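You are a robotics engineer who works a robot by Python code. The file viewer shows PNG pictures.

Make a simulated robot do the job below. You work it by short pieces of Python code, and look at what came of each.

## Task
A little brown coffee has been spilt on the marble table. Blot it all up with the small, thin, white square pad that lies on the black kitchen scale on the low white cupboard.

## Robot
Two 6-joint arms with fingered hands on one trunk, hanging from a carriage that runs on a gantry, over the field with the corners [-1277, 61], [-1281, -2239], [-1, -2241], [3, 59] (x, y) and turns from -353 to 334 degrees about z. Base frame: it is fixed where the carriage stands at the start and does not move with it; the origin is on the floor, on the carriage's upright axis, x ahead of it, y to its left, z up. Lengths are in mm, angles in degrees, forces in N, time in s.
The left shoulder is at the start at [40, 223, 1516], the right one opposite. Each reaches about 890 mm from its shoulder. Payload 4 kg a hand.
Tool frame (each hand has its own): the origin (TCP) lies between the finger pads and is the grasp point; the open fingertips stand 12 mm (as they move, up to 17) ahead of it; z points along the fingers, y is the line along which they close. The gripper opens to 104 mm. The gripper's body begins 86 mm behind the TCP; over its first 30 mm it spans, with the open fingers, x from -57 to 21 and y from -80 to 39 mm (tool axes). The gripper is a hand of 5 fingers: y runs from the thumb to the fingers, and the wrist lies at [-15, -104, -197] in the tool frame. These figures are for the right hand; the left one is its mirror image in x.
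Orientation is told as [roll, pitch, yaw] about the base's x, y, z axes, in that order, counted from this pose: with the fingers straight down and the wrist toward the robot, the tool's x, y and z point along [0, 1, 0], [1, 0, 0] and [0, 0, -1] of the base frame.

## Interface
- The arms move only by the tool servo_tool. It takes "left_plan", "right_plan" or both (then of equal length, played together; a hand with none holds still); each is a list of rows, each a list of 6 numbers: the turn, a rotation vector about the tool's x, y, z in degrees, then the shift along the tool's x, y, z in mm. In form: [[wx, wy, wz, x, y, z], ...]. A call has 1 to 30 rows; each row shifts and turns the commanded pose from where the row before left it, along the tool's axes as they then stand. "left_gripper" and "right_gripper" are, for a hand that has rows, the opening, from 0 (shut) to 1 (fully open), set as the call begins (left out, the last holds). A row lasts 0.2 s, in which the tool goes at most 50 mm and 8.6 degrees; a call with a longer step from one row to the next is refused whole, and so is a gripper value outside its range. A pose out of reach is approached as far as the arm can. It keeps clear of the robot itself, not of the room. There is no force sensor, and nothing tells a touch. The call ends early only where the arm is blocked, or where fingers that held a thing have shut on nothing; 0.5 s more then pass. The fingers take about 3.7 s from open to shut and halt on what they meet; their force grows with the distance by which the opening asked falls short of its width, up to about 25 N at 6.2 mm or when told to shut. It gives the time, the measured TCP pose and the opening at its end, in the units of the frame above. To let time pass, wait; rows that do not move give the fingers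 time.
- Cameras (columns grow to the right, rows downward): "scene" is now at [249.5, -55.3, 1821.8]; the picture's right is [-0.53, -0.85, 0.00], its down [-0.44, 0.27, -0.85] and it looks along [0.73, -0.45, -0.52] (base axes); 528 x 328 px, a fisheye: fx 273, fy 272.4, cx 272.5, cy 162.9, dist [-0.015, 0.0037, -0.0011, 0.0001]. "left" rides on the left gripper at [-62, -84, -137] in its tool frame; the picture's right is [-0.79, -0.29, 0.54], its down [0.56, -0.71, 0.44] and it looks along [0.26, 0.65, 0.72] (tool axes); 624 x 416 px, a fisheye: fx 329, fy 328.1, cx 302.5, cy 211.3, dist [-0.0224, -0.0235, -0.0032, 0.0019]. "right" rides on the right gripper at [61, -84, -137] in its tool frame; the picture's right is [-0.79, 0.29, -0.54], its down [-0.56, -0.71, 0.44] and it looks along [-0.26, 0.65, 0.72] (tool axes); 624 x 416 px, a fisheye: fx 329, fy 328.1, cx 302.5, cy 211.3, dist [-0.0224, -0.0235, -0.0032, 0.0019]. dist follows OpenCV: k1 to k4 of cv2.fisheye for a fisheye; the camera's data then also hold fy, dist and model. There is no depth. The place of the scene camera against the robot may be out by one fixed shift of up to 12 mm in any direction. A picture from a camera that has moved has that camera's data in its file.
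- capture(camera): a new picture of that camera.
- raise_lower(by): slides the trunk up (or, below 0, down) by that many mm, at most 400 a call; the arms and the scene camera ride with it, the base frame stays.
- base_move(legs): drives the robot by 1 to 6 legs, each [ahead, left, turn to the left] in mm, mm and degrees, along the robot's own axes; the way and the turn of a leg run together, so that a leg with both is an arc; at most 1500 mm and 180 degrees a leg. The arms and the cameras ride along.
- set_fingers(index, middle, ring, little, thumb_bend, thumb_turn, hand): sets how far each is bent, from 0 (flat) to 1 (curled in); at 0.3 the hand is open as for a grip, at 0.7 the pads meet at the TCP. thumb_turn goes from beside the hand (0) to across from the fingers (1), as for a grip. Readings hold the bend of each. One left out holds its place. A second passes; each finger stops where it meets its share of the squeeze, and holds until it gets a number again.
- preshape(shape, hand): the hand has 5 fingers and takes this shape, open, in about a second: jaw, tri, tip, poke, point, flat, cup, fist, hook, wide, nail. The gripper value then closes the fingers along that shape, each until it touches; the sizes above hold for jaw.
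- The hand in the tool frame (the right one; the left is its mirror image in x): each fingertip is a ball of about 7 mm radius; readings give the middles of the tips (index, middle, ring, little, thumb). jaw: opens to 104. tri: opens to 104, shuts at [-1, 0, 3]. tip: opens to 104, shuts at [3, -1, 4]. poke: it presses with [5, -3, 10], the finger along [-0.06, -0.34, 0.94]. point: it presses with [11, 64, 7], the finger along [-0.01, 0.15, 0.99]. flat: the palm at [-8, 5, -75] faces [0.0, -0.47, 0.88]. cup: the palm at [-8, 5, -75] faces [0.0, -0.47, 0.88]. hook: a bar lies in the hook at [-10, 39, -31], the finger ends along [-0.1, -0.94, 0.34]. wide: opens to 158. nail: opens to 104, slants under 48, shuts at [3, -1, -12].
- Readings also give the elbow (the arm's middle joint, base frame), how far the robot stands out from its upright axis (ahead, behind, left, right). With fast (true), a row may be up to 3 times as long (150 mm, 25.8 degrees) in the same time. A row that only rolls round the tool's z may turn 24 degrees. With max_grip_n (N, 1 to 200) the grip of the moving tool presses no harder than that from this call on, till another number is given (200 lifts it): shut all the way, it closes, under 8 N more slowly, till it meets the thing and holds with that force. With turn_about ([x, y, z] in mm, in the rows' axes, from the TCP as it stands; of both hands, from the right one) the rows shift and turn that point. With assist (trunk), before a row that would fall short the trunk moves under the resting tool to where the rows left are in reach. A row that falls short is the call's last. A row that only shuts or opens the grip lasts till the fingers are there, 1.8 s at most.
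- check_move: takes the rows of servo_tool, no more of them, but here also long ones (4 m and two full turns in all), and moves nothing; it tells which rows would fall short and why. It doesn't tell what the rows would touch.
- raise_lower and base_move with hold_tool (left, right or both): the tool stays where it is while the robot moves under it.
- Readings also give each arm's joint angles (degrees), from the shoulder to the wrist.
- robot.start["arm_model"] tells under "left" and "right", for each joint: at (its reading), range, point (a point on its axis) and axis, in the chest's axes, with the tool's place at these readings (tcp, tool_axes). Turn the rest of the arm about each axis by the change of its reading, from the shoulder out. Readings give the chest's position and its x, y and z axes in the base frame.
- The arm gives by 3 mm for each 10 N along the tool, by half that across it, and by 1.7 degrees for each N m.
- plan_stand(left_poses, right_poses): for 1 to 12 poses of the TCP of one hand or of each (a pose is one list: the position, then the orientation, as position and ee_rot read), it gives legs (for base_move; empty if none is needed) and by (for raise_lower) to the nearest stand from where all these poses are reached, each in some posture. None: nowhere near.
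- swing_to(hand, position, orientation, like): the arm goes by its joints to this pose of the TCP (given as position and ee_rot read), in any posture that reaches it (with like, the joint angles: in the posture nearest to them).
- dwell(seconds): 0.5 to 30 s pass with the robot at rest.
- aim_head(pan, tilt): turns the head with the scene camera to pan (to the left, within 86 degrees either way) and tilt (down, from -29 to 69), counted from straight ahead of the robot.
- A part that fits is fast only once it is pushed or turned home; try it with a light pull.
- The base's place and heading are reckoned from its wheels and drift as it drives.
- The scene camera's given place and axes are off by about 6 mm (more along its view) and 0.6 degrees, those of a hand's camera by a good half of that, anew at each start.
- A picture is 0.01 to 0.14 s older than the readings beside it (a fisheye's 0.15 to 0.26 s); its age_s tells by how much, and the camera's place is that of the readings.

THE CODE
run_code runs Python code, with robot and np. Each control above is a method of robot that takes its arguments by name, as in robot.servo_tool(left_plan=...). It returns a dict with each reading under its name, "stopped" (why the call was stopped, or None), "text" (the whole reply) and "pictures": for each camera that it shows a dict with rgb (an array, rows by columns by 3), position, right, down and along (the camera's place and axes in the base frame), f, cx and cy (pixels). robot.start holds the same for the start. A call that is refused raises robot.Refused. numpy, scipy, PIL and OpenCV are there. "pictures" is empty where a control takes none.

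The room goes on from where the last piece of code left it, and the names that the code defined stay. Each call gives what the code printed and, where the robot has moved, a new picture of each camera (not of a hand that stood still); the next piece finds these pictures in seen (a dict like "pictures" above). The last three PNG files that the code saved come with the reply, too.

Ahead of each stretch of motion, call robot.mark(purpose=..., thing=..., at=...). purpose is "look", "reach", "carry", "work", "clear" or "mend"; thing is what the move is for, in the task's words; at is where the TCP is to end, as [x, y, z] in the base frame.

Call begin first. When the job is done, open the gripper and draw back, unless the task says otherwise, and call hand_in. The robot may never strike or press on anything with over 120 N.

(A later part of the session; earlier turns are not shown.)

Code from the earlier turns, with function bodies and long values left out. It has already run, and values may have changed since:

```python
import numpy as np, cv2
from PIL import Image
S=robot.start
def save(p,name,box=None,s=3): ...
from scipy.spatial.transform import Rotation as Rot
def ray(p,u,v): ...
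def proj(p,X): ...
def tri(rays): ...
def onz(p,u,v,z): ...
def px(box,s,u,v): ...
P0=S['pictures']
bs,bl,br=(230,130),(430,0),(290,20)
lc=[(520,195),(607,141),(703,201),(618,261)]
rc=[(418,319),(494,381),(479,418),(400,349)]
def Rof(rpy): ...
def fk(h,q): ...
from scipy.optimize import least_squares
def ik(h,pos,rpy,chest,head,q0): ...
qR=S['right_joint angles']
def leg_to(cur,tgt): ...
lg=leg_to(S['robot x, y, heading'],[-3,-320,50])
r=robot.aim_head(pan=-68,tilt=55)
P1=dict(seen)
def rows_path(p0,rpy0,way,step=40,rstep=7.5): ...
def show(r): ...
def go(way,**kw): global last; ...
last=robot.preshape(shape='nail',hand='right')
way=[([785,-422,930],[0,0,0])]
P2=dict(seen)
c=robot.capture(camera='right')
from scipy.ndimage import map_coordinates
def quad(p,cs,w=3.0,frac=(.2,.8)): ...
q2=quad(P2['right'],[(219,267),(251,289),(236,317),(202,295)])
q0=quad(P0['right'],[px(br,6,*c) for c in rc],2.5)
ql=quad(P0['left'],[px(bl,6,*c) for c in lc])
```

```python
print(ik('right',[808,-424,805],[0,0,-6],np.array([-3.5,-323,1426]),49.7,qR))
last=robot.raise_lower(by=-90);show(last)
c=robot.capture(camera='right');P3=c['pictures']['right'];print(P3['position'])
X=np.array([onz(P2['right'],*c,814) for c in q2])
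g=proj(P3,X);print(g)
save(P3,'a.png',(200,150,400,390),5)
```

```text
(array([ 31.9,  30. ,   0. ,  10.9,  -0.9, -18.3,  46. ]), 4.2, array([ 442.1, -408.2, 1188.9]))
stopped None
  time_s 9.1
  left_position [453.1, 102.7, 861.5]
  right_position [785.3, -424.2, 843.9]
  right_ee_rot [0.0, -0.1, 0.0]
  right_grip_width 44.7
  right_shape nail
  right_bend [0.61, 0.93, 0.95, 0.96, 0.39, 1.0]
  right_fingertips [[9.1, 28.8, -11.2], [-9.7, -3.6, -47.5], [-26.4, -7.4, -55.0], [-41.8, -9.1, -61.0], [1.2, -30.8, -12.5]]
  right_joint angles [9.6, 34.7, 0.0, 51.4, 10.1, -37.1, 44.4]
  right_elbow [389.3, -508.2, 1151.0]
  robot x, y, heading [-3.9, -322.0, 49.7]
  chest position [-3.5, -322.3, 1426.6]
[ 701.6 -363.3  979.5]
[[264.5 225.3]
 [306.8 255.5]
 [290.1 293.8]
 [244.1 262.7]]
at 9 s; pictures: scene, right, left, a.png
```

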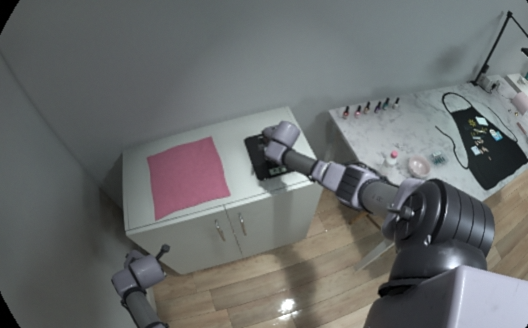

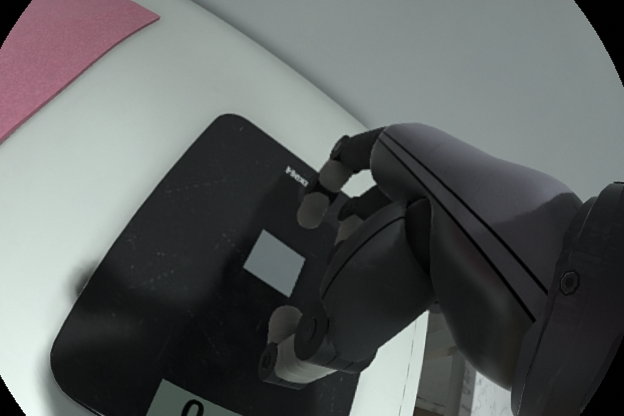

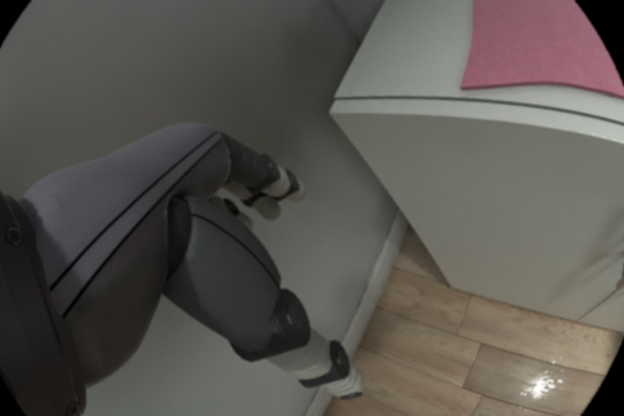

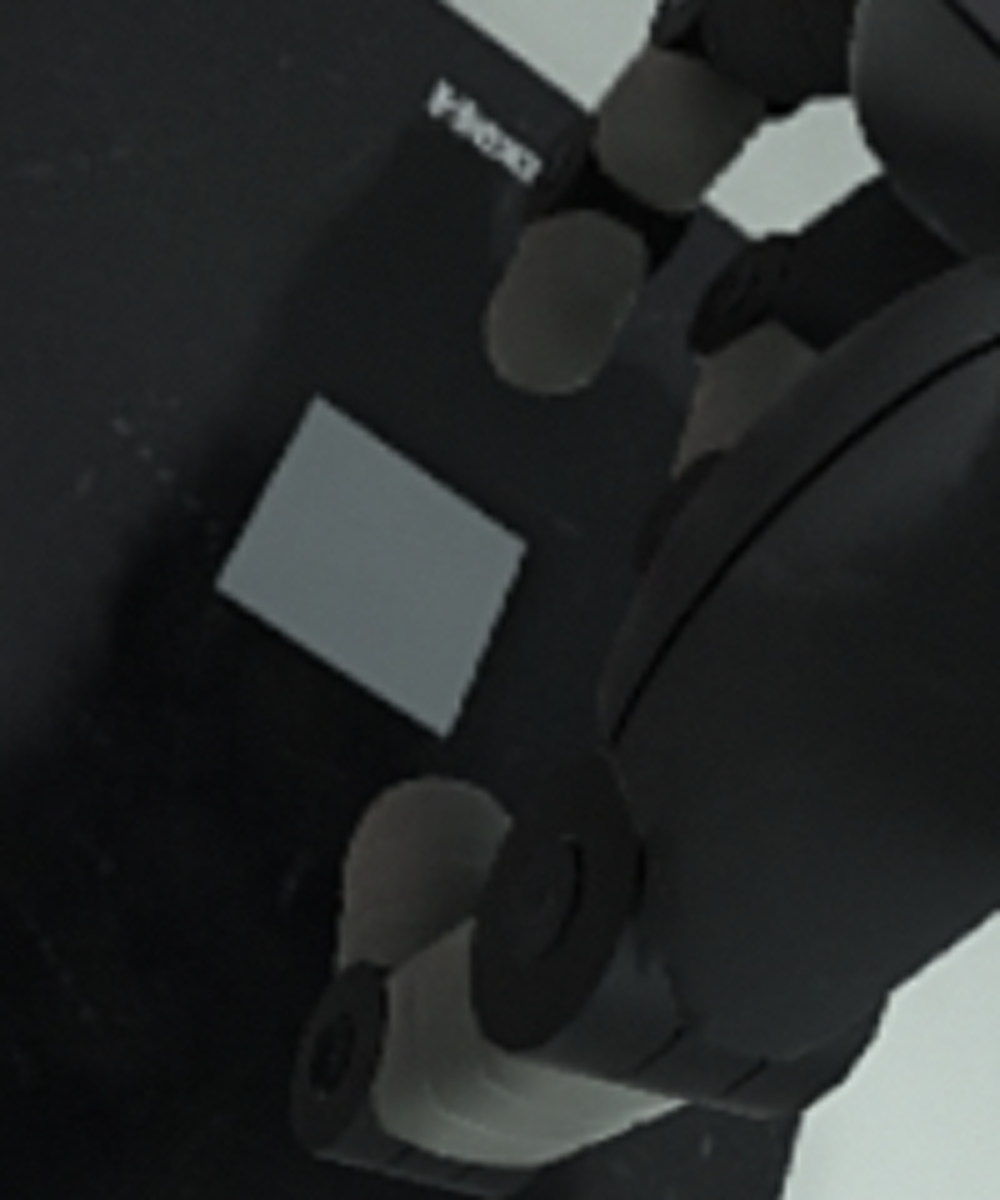

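```python
q3=quad(P3,[px((200,150),5,*c) for c in [(317,394),(529,543),(446,741),(214,584)]]);print(q3)
for i in range(4):
    print(tri([ray(P2['right'],*q2[i]),ray(P3,*q3[i])]),tri([ray(P2['right'],*q2[i]),ray(P3,*q3[i]),ray(P0['right'],*q0[i])]))
for z in (806,810,814):
    X=np.array([onz(P3,*c,z) for c in q3]);print(z,X.mean(0),np.linalg.norm(X-np.roll(X,1,0),axis=1),X[:,:2].round(1).tolist())
def tips(r): return np.array(r['right_position'])+np.array(r['right_fingertips'])@Rof(r['right_ee_rot']).T
T=tips(last);print(T,proj(P3,T))
print(seen['right']['position'])
im=cv2.resize(P3['rgb'][150:390,200:400],None,fx=5,fy=5,interpolation=cv2.INTER_CUBIC)
im=(255*(im/255.)**.6).astype(np.uint8)
for t in T[[0,4]]:
    u,v=proj(P3,t);rr=329*7.3/np.linalg.norm(t-P3['position'])
    cv2.circle(im,(int((u-200+.5)*5),int((v-150+.5)*5)),int(rr*5),(255,0,0),1)
Image.fromarray(im).save('a.png')
for z in (810,805,800):
    print(robot.check_move(right_plan=rows_path(last['right_position'],last['right_ee_rot'],[([808,-425,z],[0,0,-6])]))['text'])
```

```text
[[262.8 228.5]
 [304.9 258.6]
 [288.8 297.6]
 [242.3 266.9]]
(array([ 827.8, -404.6,  803.5]), [0.4, 0.4]) (array([ 821.3, -402.2,  814.8]), [1.1, 1.4, 0.6])
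(array([ 825.8, -440.5,  804.2]), [0.6, 0.6]) (array([ 820.1, -436.2,  814.2]), [1.5, 1.5, 1.5])
(array([ 792.6, -438.4,  805.8]), [0.9, 0.9]) (array([ 789.5, -436.3,  813.3]), [1.3, 1.3, 1.1])
(array([ 796.7, -404. ,  800.4]), [0.7, 0.7]) (array([ 791. , -401.5,  813.7]), [1.2, 1.4, 0.3])
806 [ 808.9 -421.7  806. ] [32.4 35.8 32.4 35.7] [[825.9, -404.4], [824.3, -440.2], [791.9, -439.0], [793.4, -403.3]]
810 [ 806.4 -420.4  810. ] [31.7 35.  31.6 34.8] [[823.0, -403.5], [821.4, -438.4], [789.8, -437.2], [791.3, -402.4]]
814 [ 803.9 -419.   814. ] [30.9 34.2 30.9 34. ] [[820.1, -402.5], [818.6, -436.7], [787.8, -435.5], [789.2, -401.5]]
[[ 814.1 -415.1  855.2]
 [ 781.6 -433.9  891.4]
 [ 777.8 -450.6  898.9]
 [ 776.1 -466.   904.9]
 [ 754.5 -423.   856.3]] [[313.  219. ]
 [376.5 263. ]
 [414.5 283.4]
 [446.  298. ]
 [291.9 325. ]]
[ 701.6 -363.3  979.5]
every row is in reach
right fingertips at the last pose, as now bent (base frame): [[837.0, -419.0, 821.0], [802.0, -435.0, 856.0], [798.0, -450.0, 864.0], [794.0, -466.0, 870.0], [777.0, -421.0, 822.0]]
right hand would fall short: row 2 (row 2: the arm is stretched; short by 6.0 mm and 1.0 degrees; the last pose is in reach with the trunk moved by -100.0 mm; with assist the robot looks for a place from which the rows are in reach)
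right fingertips at the last pose, as now bent (base frame): [[837.0, -419.0, 816.0], [802.0, -435.0, 851.0], [798.0, -450.0, 859.0], [794.0, -466.0, 865.0], [777.0, -421.0, 817.0]]
right hand would fall short: row 2 (row 2: the arm is stretched; short by 9.0 mm and 1.0 degrees; the last pose is in reach with the trunk moved by -100.0 mm; with assist the robot looks for a place from which the rows are in reach)
right fingertips at the last pose, as now bent (base frame): [[837.0, -419.0, 811.0], [802.0, -435.0, 846.0], [798.0, -450.0, 854.0], [794.0, -466.0, 860.0], [777.0, -421.0, 812.0]]
at 9 s; pictures: scene, a.png
```

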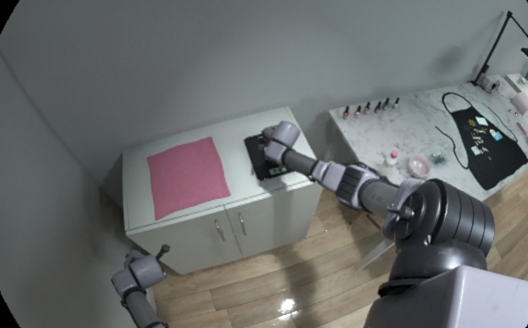

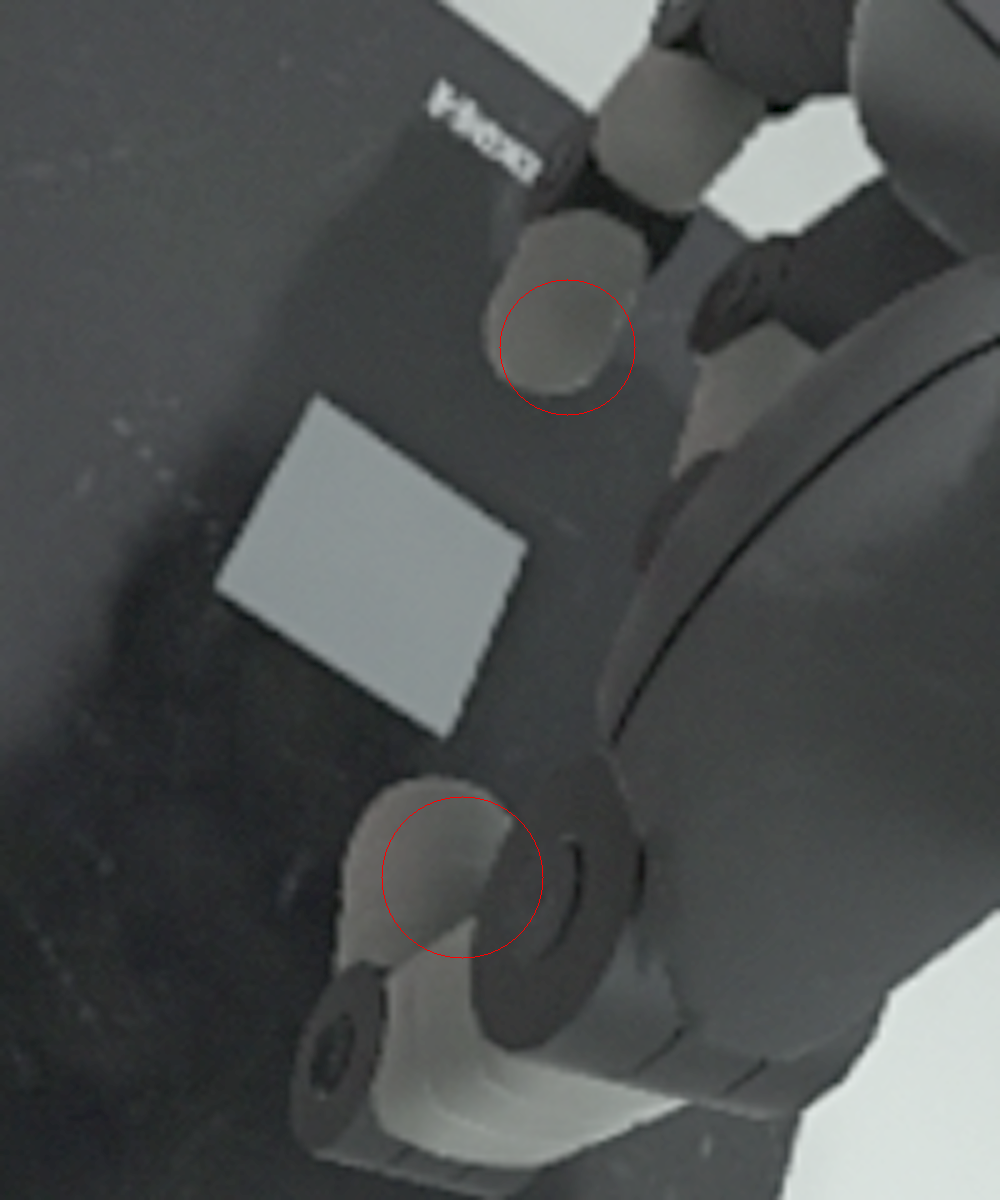

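```python
save(P0['right'],'a.png',(140,0,440,200),4)
save((255*(P2['right']['rgb']/255.)**.7).astype(np.uint8),'b.png',(0,0,340,416),3)
save((255*(P3['rgb']/255.)**.7).astype(np.uint8),'c.png',(0,0,340,416),3)
```

```text
at 9 s; pictures: a.png, b.png, c.png
```

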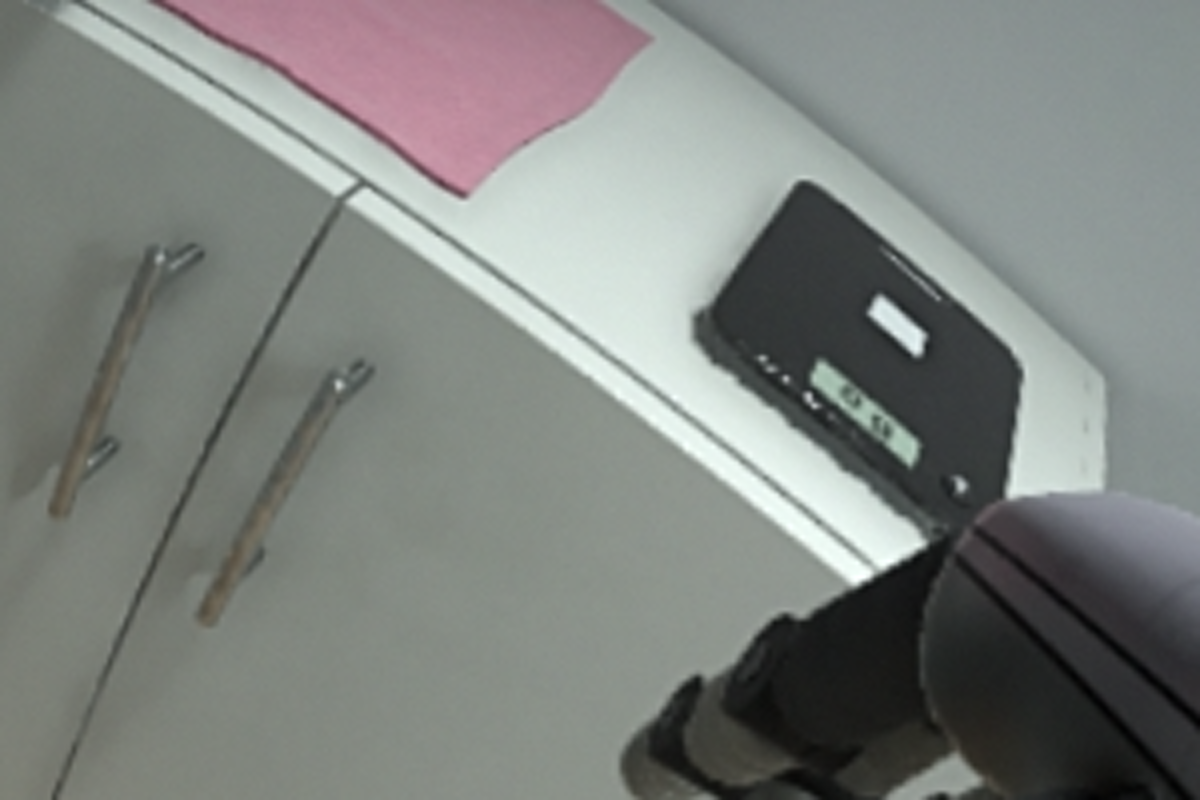

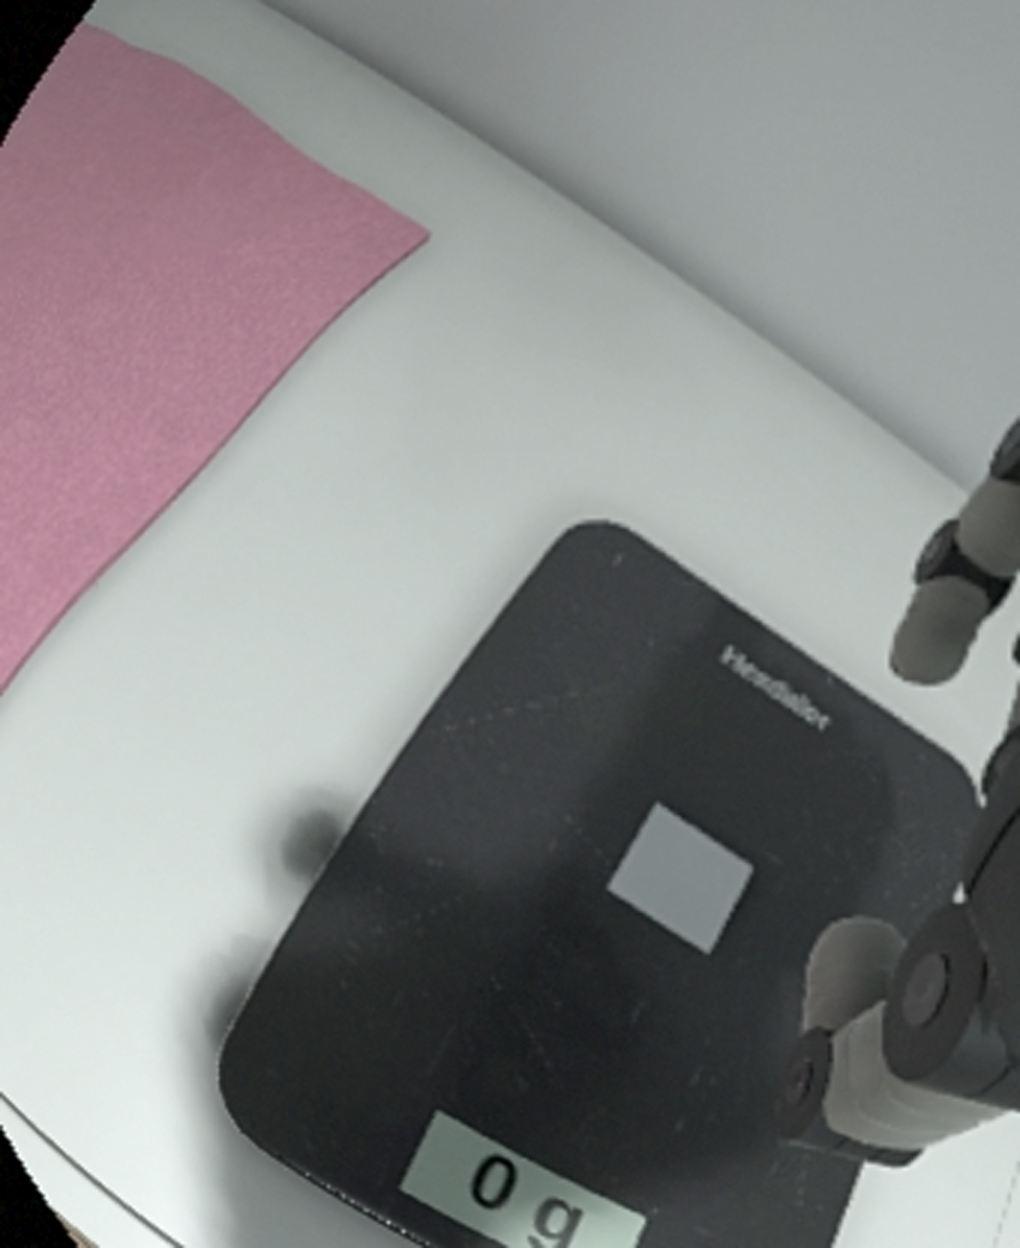

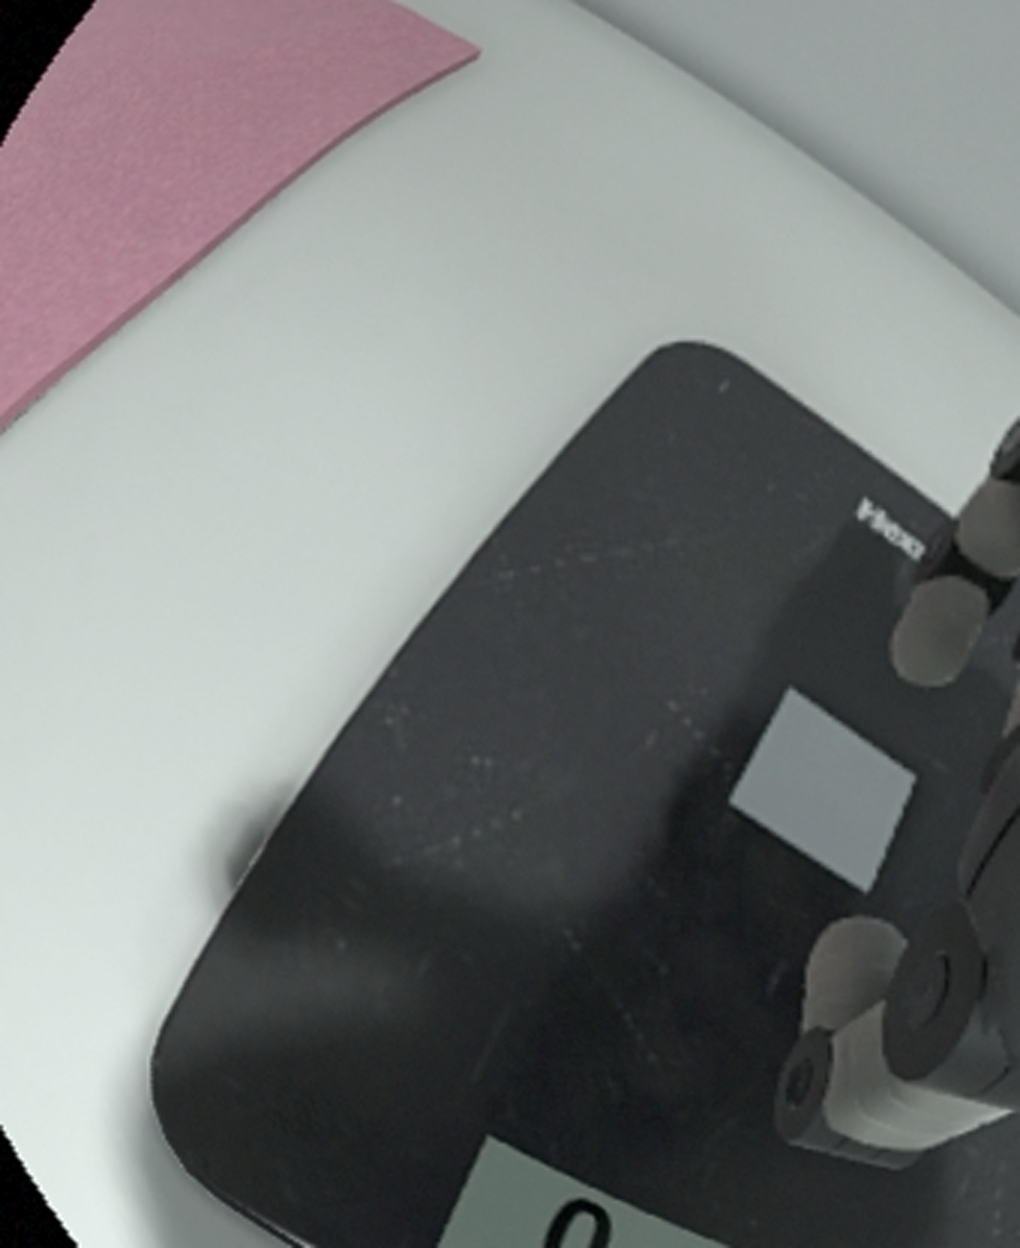

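```python
def cam_adj(p,m,e=np.zeros(6)):
    R=np.array([p['right'],p['down'],p['along']]).T
    R2=Rot.from_rotvec(np.radians(e[:3])).as_matrix()@R@Rot.from_rotvec(np.radians(m[:3])).as_matrix()
    q=dict(p);q['position']=p['position']+R@m[3:]+e[3:];q['right'],q['down'],q['along']=R2.T
    return q
o=(0,0);b4=(140,0)
views={'r0':(P0['right'],.25,2.),'r1':(P1['right'],.12,.6),'r2':(P2['right'],.12,.6),'r3':(P3,.12,.6)}
obs=[]
for i in range(4): obs+=[('r0','p%d'%i,q0[i],.5),('r2','p%d'%i,q2[i],.3),('r3','p%d'%i,q3[i],.3)]
obs+=[('r0','cl',px(b4,4,655,38),.6),('r2','cl',px(o,3,431,235),.6),('r3','cl',px(o,3,481,51),.6),
('r0','d0',px(br,6,328,417),.5),('r2','d0',px(o,3,438,1108),.4),('r3','d0',px(o,3,487,1133),.4),
('r0','d1',px(br,6,483,545),.5),('r2','d1',px(o,3,647,1217),.4),('r0','d3',px(br,6,312,452),.5),('r2','d3',px(o,3,399,1188),.4),
('r2','s',px(o,3,618,558),.4),('r3','s',px(o,3,724,385),.4),('r2','s2',px(o,3,568,819),.5),('r3','s2',px(o,3,672,705),.5),
('r0','gap',px(b4,4,361,183),.6),('r1','gap',(312,162.5),1.)]
def bundle(views,obs,tipobs,flat):
    names=sorted({o[1] for o in obs});vn=list(views)
    X0=[tri([ray(views[v][0],*uv) for v,n,uv,s in obs if n==k])[0] for k in names]
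    def f(x):
        m=x[:6];E=x[6:6+6*len(vn)].reshape(-1,6);X=x[6+6*len(vn):].reshape(-1,3)
        C={v:cam_adj(views[v][0],m,E[i]) for i,v in enumerate(vn)}
        r=[m[:3]/.35,m[3:]/2.5]
        for i,v in enumerate(vn): r+=[E[i,:3]/views[v][1],E[i,3:]/views[v][2]]
        for v,n,uv,s in obs: r.append((proj(C[v],X[names.index(n)])-uv)/s)
        for p,T,uv,s in tipobs: r.append((proj(cam_adj(p,m),T)-uv)/s)
        for fl in flat:
            zz=np.array([X[names.index(n),2] for n in fl]);r.append((zz-zz.mean())/.3)
        return np.concatenate(r)
    r=least_squares(f,np.r_[np.zeros(6+6*len(vn)),np.ravel(X0)])
    sd=np.sqrt(np.diag(np.linalg.inv(r.jac.T@r.jac)))
    k=6+6*len(vn)
    print('cost',r.cost,'mount',r.x[:6].round(2).tolist());print(r.x[6:k].reshape(-1,6))
    for i,n in enumerate(names): print(n,r.x[k+3*i:k+3*i+3],sd[k+3*i:k+3*i+3])
    return r.x[:6],dict(zip(names,r.x[k:].reshape(-1,3)))
tipobs=[(P3,T[0],px((200,150),5,550,329),1.5),(P3,T[4],px((200,150),5,432,864),2.)]
M,XX=bundle(views,obs,tipobs,[['p0','p1','p2','p3'],['d0','d1','d3','s','s2']])
print(np.mean([XX['p%d'%i] for i in range(4)],0))
```

```text
cost 11.707729910447622 mount [-0.3, -0.04, -0.21, 2.06, 0.82, 0.75]
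[[ 0.  -0.1 -0.1  0.3 -0.1  0.2]
 [ 0.  -0.   0.   0.   0.   0. ]
 [-0.   0.1  0.1 -0.8 -0.1  0.1]
 [-0.  -0.1 -0.1  0.8  0.1 -0.2]]
cl [ 965.3 -214.1  801.5] [3.4 2.  3. ]
d0 [ 711.8 -391.2  813.7] [1.3 1.  2.2]
d1 [ 711.3 -452.4  813.7] [1.4 1.2 2.2]
d3 [ 687.  -390.9  813.7] [1.4 1.1 2.2]
gap [ 630.  -190.5  795. ] [6.4 2.7 5. ]
p0 [ 820.9 -405.7  813.2] [1.6 1.1 2.4]
p1 [ 819.5 -440.1  813.2] [1.6 1.2 2.4]
p2 [ 788.5 -438.8  813.2] [1.5 1.2 2.4]
p3 [ 790.  -404.6  813.2] [1.5 1.1 2.4]
s [ 884.2 -356.6  813.7] [2.  1.2 2.2]
s2 [ 801.2 -385.9  813.7] [1.5 1.1 2.2]
[ 804.8 -422.3  813.2]
at 9 s; pictures: none, as the robot has not moved
```

```python
print(ik('right',[805,-427,803],[0,0,-6],np.array([-3.5,-323,1402]),49.7,qR))
robot.mark(purpose="reach",thing="small thin white square pad on the kitchen scale",at=[805,-427,807])
go([([805.3,-427,844],[0,0,-6],12)])
P4=robot.capture(camera='right')['pictures']['right']
last=robot.raise_lower(by=-24);show(last)
P5=robot.capture(camera='right')['pictures']['right'];print(P4['position'],P5['position'])
PAD=np.array([XX['p%d'%i] for i in range(4)])
def gam(p,g=.65): return (255*(p['rgb']/255.)**g).astype(np.uint8)
save(gam(P5),'a.png',(200,150,400,390),5)
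print(proj(cam_adj(P5,M),PAD))
```

```text
(array([ 20.2,  32.2,   0. ,  33.8,   4.5, -31.5,  47.2]), 0.0, array([ 415.7, -456.8, 1139.1]))
stopped None
  time_s 10.0
  left_position [451.7, 102.0, 861.6]
  right_position [805.5, -426.8, 842.8]
  right_ee_rot [0.2, 0.2, -6.1]
  right_grip_width 44.7
  right_shape nail
  right_bend [0.61, 0.93, 0.95, 0.96, 0.39, 1.0]
  right_fingertips [[9.1, 28.8, -11.2], [-9.7, -3.6, -47.5], [-26.4, -7.4, -55.0], [-41.8, -9.1, -61.0], [1.2, -30.8, -12.5]]
  right_joint angles [17.5, 33.5, 0.0, 40.5, 6.3, -35.9, 47.6]
  right_elbow [410.3, -474.5, 1162.0]
  robot x, y, heading [-4.0, -322.0, 49.7]
  chest position [-3.7, -322.6, 1426.6]
stopped None
  time_s 11.0
  left_position [451.9, 101.2, 835.9]
  right_position [806.1, -426.7, 820.5]
  right_ee_rot [0.1, 0.1, -6.1]
  right_grip_width 44.7
  right_shape nail
  right_bend [0.61, 0.93, 0.95, 0.96, 0.39, 1.0]
  right_fingertips [[9.1, 28.8, -11.2], [-9.7, -3.6, -47.5], [-26.4, -7.4, -55.0], [-41.8, -9.1, -61.0], [1.2, -30.8, -12.5]]
  right_joint angles [17.1, 33.6, 0.0, 41.1, 6.3, -36.1, 47.8]
  right_elbow [410.3, -472.7, 1140.3]
  robot x, y, heading [-3.9, -322.0, 49.7]
  chest position [-3.7, -323.1, 1402.7]
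[ 728.  -357.1  979.1] [ 729.2 -356.9  957. ]
[[262.9 238.2]
 [314.  267.4]
 [300.8 316.2]
 [244.2 287.9]]
at 11 s; pictures: scene, right, left, a.png
```

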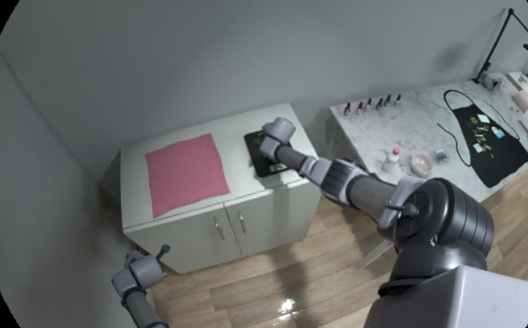

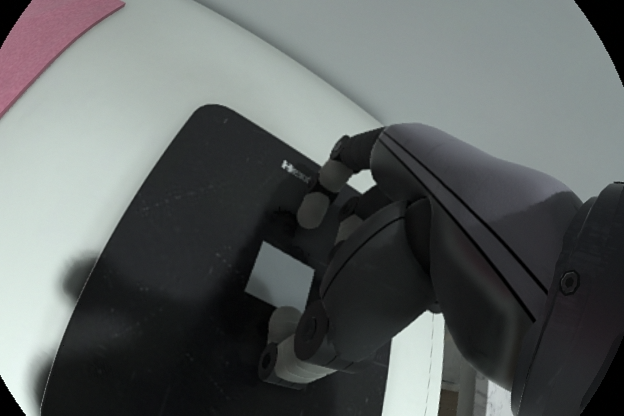

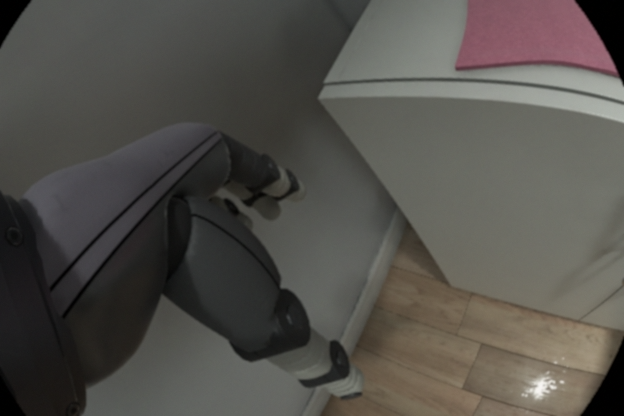

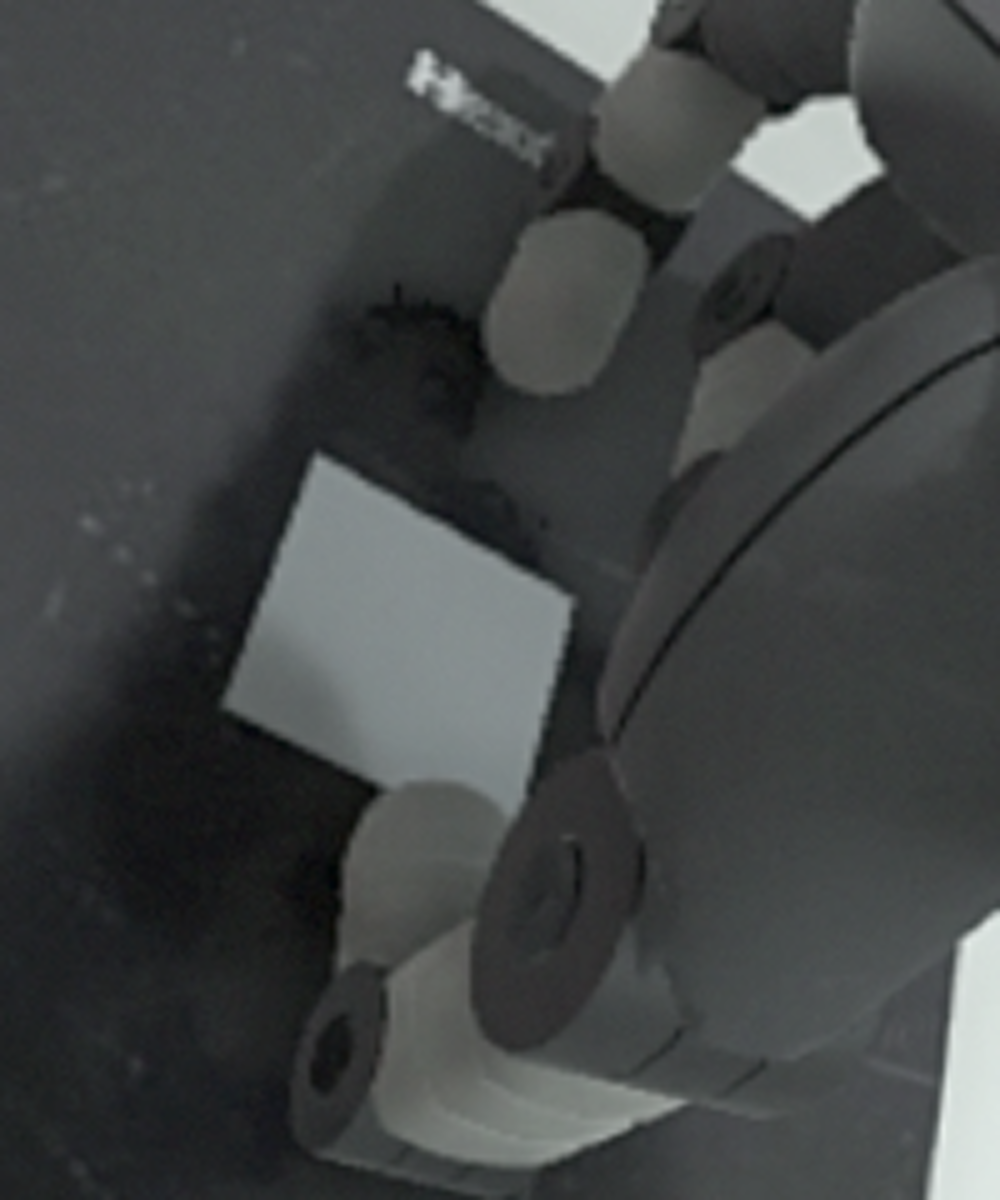

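```python
def tool_cam(p,r):
    # camera in the tool frame
    R=Rof(r['right_ee_rot']);q=cam_adj(p,M)
    q['position']=R.T@(q['position']-np.array(r['right_position']))
    for k in('right','down','along'):q[k]=R.T@q[k]
    return q
TC=tool_cam(P5,last);print(TC['position'],tool_cam(P0['right'],S)['position'])
last=robot.servo_tool(right_plan=[[0,0,0,0,-.5,6],[0,0,0,0,-.3,4],[0,0,0,0,0,3]]);show(last)
P6=robot.capture(camera='right')['pictures']['right'];print(P6['position'])
save(gam(P6),'a.png',(200,150,400,390),5)
```

```text
[  59.2  -83.6 -136.5] [  58.5  -83.6 -136.8]
stopped None
  time_s 12.0
  left_position [452.1, 100.7, 835.5]
  right_position [807.1, -427.0, 811.7]
  right_ee_rot [0.3, 0.1, -6.0]
  right_grip_width 47.2
  right_shape nail
  right_bend [0.63, 0.93, 0.95, 0.96, 0.4, 1.0]
  right_fingertips [[8.6, 27.8, -13.4], [-9.7, -3.6, -47.5], [-26.4, -7.4, -55.0], [-41.8, -9.1, -61.0], [0.6, -30.6, -13.7]]
  right_joint angles [19.1, 32.8, 0.0, 36.9, 5.7, -33.5, 47.0]
  right_elbow [411.0, -462.5, 1140.8]
  robot x, y, heading [-4.0, -322.0, 49.7]
  chest position [-3.4, -323.5, 1402.9]
[ 728.9 -357.6  948.9]
at 12 s; pictures: scene, right, a.png
```

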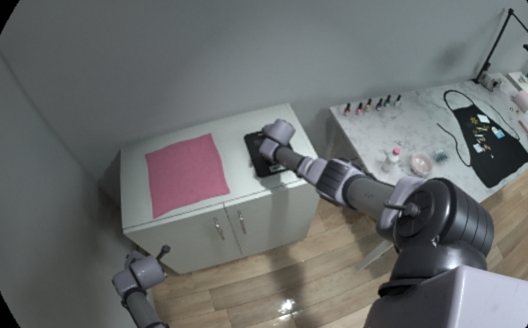

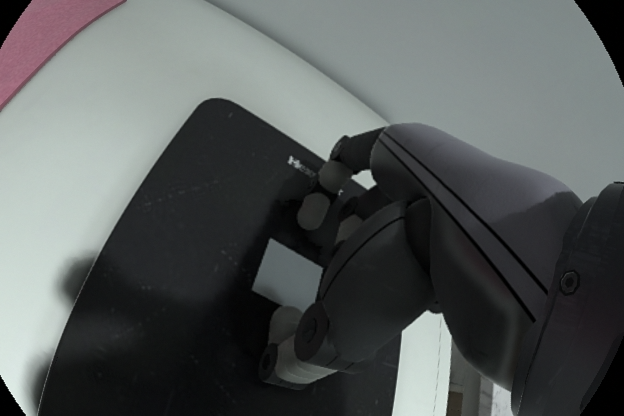

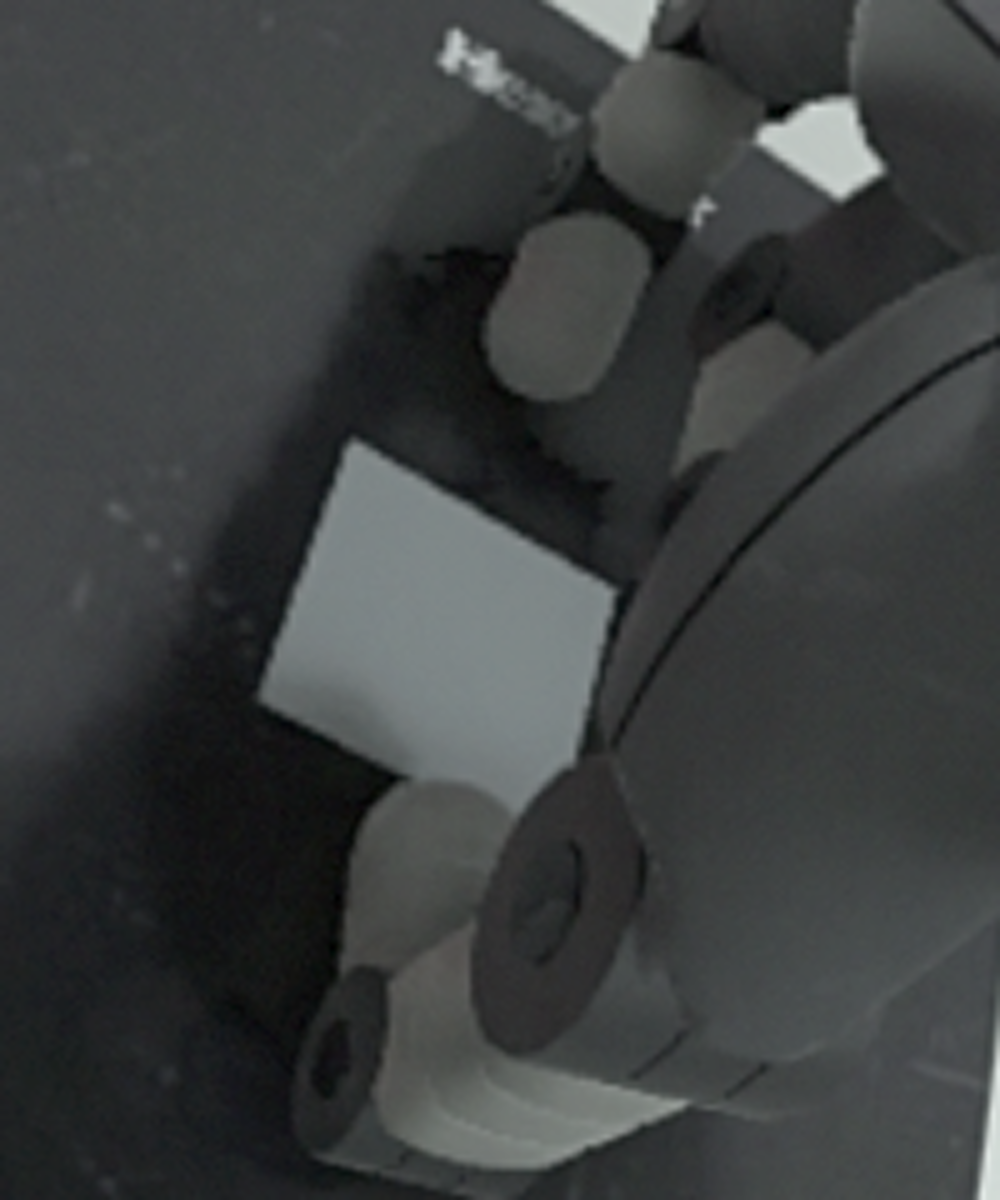

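```python
Z=[0,0,0,0,0,0]
last=robot.servo_tool(right_plan=[[0,0,0,0,0,-2.5]]+[Z]*7,right_gripper=0,max_grip_n=5);show(last)
P7=robot.capture(camera='right')['pictures']['right'];print(P7['position'])
save(gam(P7),'a.png',(200,150,400,390),5)
```

```text
stopped None
  time_s 14.1
  left_position [452.4, 101.2, 835.8]
  right_position [807.5, -426.8, 811.8]
  right_ee_rot [0.0, -0.2, -6.0]
  right_grip_width 4.8
  right_shape nail
  right_bend [0.76, 0.93, 0.95, 0.96, 0.5, 1.0]
  right_fingertips [[6.0, 3.5, -12.0], [-9.7, -3.6, -47.5], [-26.4, -7.4, -55.0], [-41.8, -9.1, -61.0], [0.1, -12.9, -13.5]]
  right_joint angles [19.1, 32.7, 0.0, 36.9, 5.0, -33.5, 47.3]
  right_elbow [412.6, -462.5, 1140.9]
  robot x, y, heading [-4.0, -322.0, 49.7]
  chest position [-3.2, -323.2, 1402.8]
[ 729.8 -356.3  949.2]
at 14 s; pictures: scene, right, a.png
```

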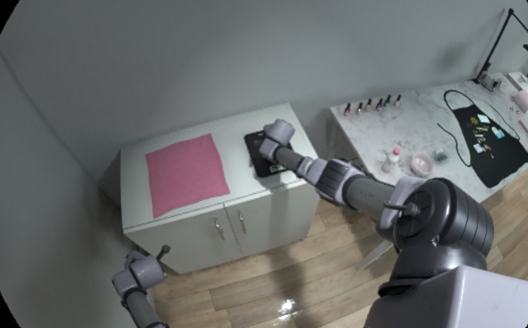

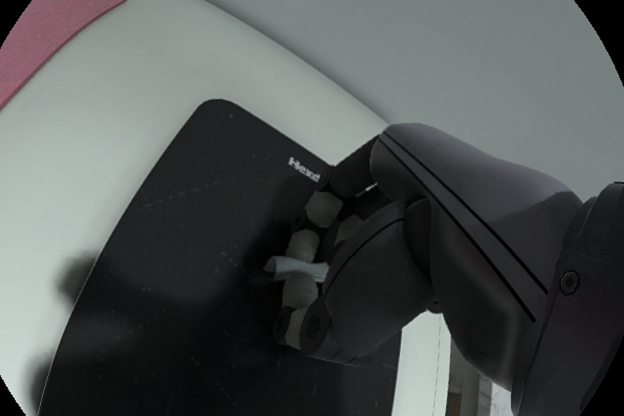

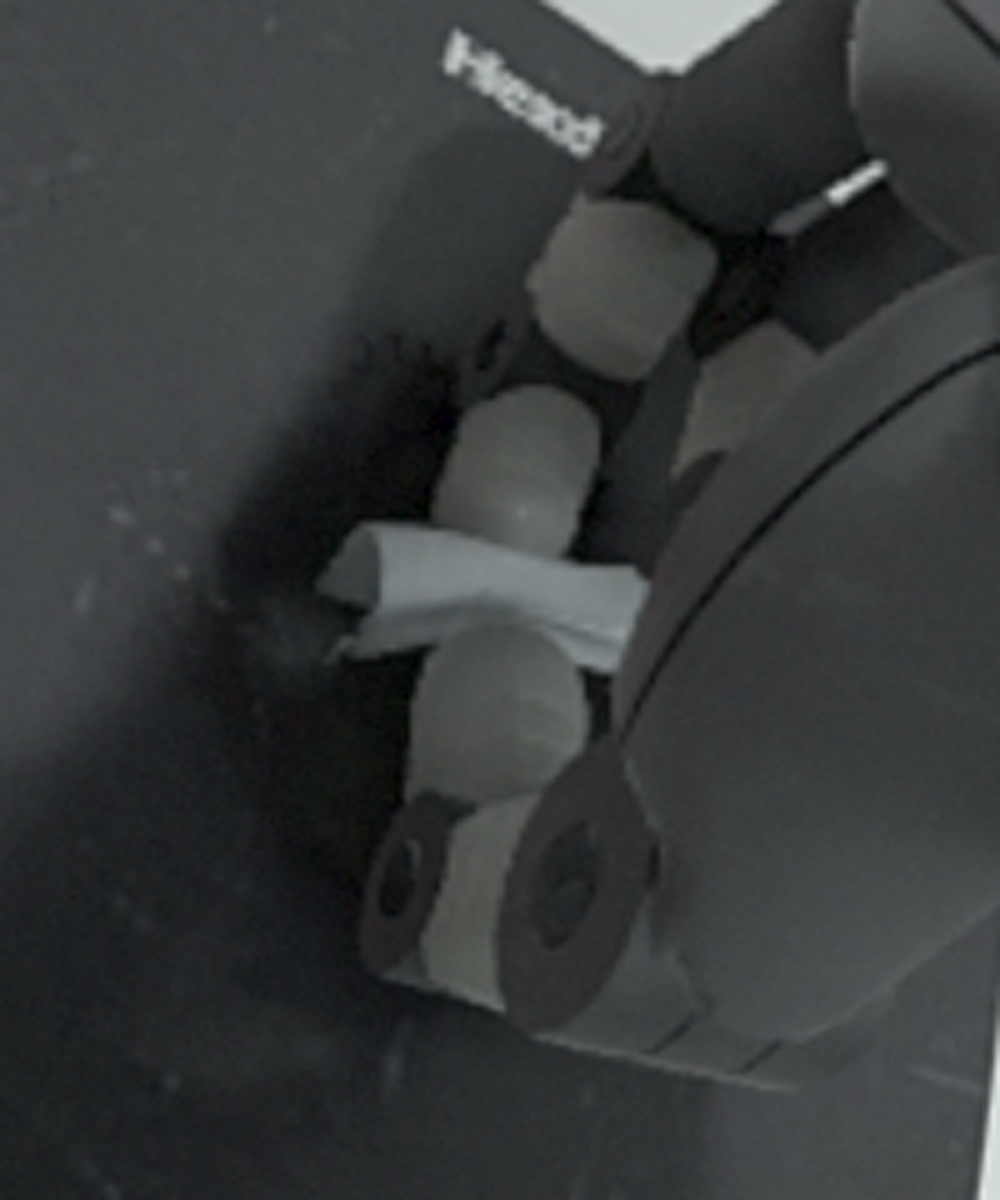

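```python
robot.mark(purpose="carry",thing="white pad to the coffee spill",at=[372,-1092,790])
last=robot.servo_tool(right_plan=[[0,0,0,0,0,-s] for s in (6,8,8,12,16,16)]);show(last)
P8=robot.capture(camera='right')['pictures']['right'];print(P8['position'])
save(gam(P8),'a.png',(240,210,360,340),8)
```

```text
stopped None
  time_s 16.0
  left_position [451.5, 101.7, 835.7]
  right_position [806.0, -427.3, 875.8]
  right_ee_rot [-0.2, 0.1, -6.1]
  right_grip_width 0.0
  right_shape nail
  right_bend [0.76, 1.0, 1.0, 1.0, 0.51, 1.0]
  right_fingertips [[5.6, 2.4, -12.1], [-10.1, -1.9, -57.4], [-27.4, -5.5, -63.6], [-43.4, -8.6, -69.5], [0.0, -10.7, -13.4]]
  right_joint angles [9.6, 38.7, 0.0, 59.4, 10.8, -48.4, 50.5]
  right_elbow [402.6, -516.9, 1143.3]
  robot x, y, heading [-4.0, -322.0, 49.7]
  chest position [-3.8, -323.0, 1402.7]
[ 729.2 -357.5 1012. ]
at 16 s; pictures: scene, right, a.png
```

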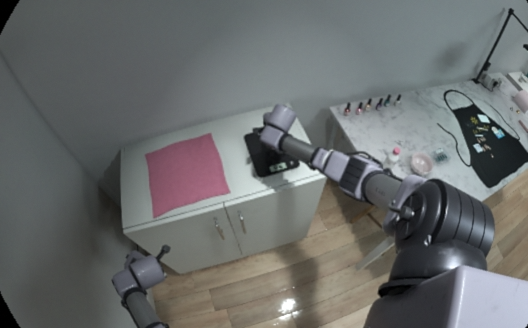

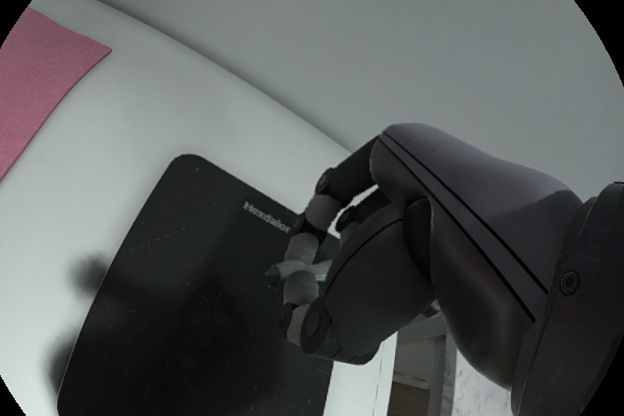

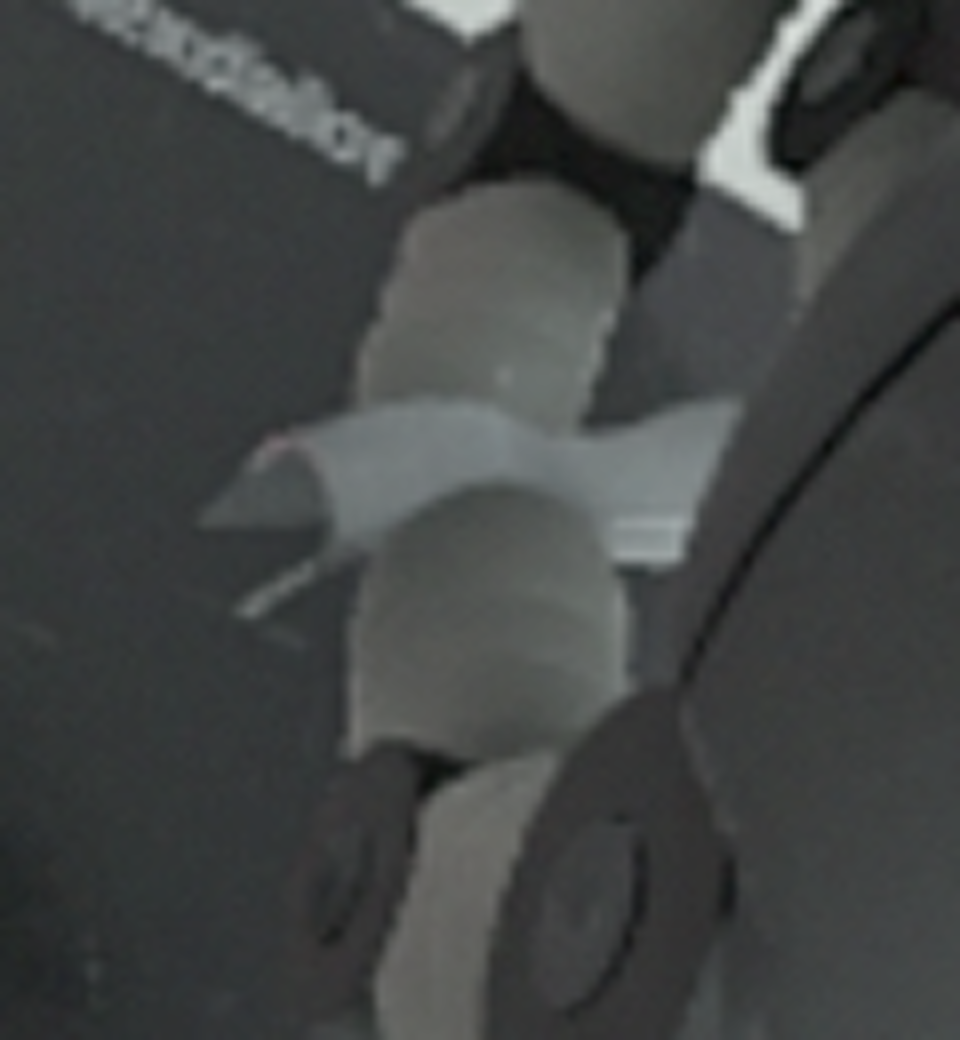

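```python
st=[-150,-850,30]
def Rz(a): return Rot.from_euler('z',a,degrees=True).as_matrix()
cur=last['robot x, y, heading']
loc=Rz(-st[2])@(np.array([352,-1092,876.])-[st[0],st[1],0])
tg=Rz(cur[2])@loc+[cur[0],cur[1],0];print(tg)
print(ik('right',tg,[0,0,10],np.array([cur[0],cur[1],1402.7]),cur[2],qR))
print(ik('right',[372,-1092,708],[0,0,-10],np.array([st[0],st[1],1402.7]),30,qR))
way=[(tg,[0,0,10],35)]
ck=robot.check_move(right_plan=rows_path(last['right_position'],last['right_ee_rot'],way))['text'];print(ck)
if ck.startswith('every row'):
    go(way)
    last=robot.base_move(legs=[leg_to(last['robot x, y, heading'],st)]);show(last)
    Q0=robot.capture(camera='right')['pictures']['right'];rQ0=last
```

```text
[ 550.2 -380.6  876. ]
(array([-30.9,  30.4,   0. , 110.9,  -7.2, -56.8,  63.9]), 0.0, array([ 242.9, -644.6, 1132.3]))
(array([-13.3,  16.7,   0. ,  66.3, -22.2, -28.1,  65.2]), 0.0, array([    5.6, -1132. ,  1075. ]))
every row is in reach
right fingertips at the last pose, as now bent (base frame): [[550.0, -375.0, 887.0], [549.0, -391.0, 932.0], [549.0, -409.0, 939.0], [548.0, -425.0, 944.0], [538.0, -383.0, 888.0]]
stopped None
  time_s 18.4
  left_position [451.5, 101.6, 835.6]
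  right_position [550.1, -381.4, 876.0]
  right_ee_rot [-0.2, -0.1, 10.0]
  right_grip_width 0.0
  right_shape nail
  right_bend [0.76, 1.0, 1.0, 1.0, 0.51, 1.0]
  right_fingertips [[5.6, 2.4, -12.1], [-10.1, -1.9, -57.4], [-27.4, -5.5, -63.6], [-43.4, -8.6, -69.5], [0.0, -10.7, -13.4]]
  right_joint angles [-30.7, 30.1, 0.0, 110.9, -7.5, -57.0, 63.6]
  right_elbow [242.2, -643.8, 1132.6]
  robot x, y, heading [-4.0, -322.0, 49.7]
  chest position [-3.7, -323.1, 1402.7]
stopped None
  time_s 22.0
  left_position [420.4, -608.2, 836.5]
  right_position [349.5, -1098.6, 876.9]
  right_ee_rot [0.0, 0.0, -9.7]
  right_grip_width 0.0
  right_shape nail
  right_bend [0.76, 1.0, 1.0, 1.0, 0.51, 1.0]
  right_fingertips [[5.6, 2.4, -12.1], [-10.1, -1.9, -57.4], [-27.4, -5.5, -63.6], [-43.4, -8.6, -69.5], [0.0, -10.7, -13.4]]
  right_joint angles [-30.7, 30.2, 0.0, 110.9, -7.2, -57.0, 63.6]
  right_elbow [-31.3, -1245.0, 1133.4]
  robot x, y, heading [-152.1, -855.5, 29.8]
  chest position [-152.4, -856.0, 1403.3]
at 22 s; pictures: scene, right, left
```

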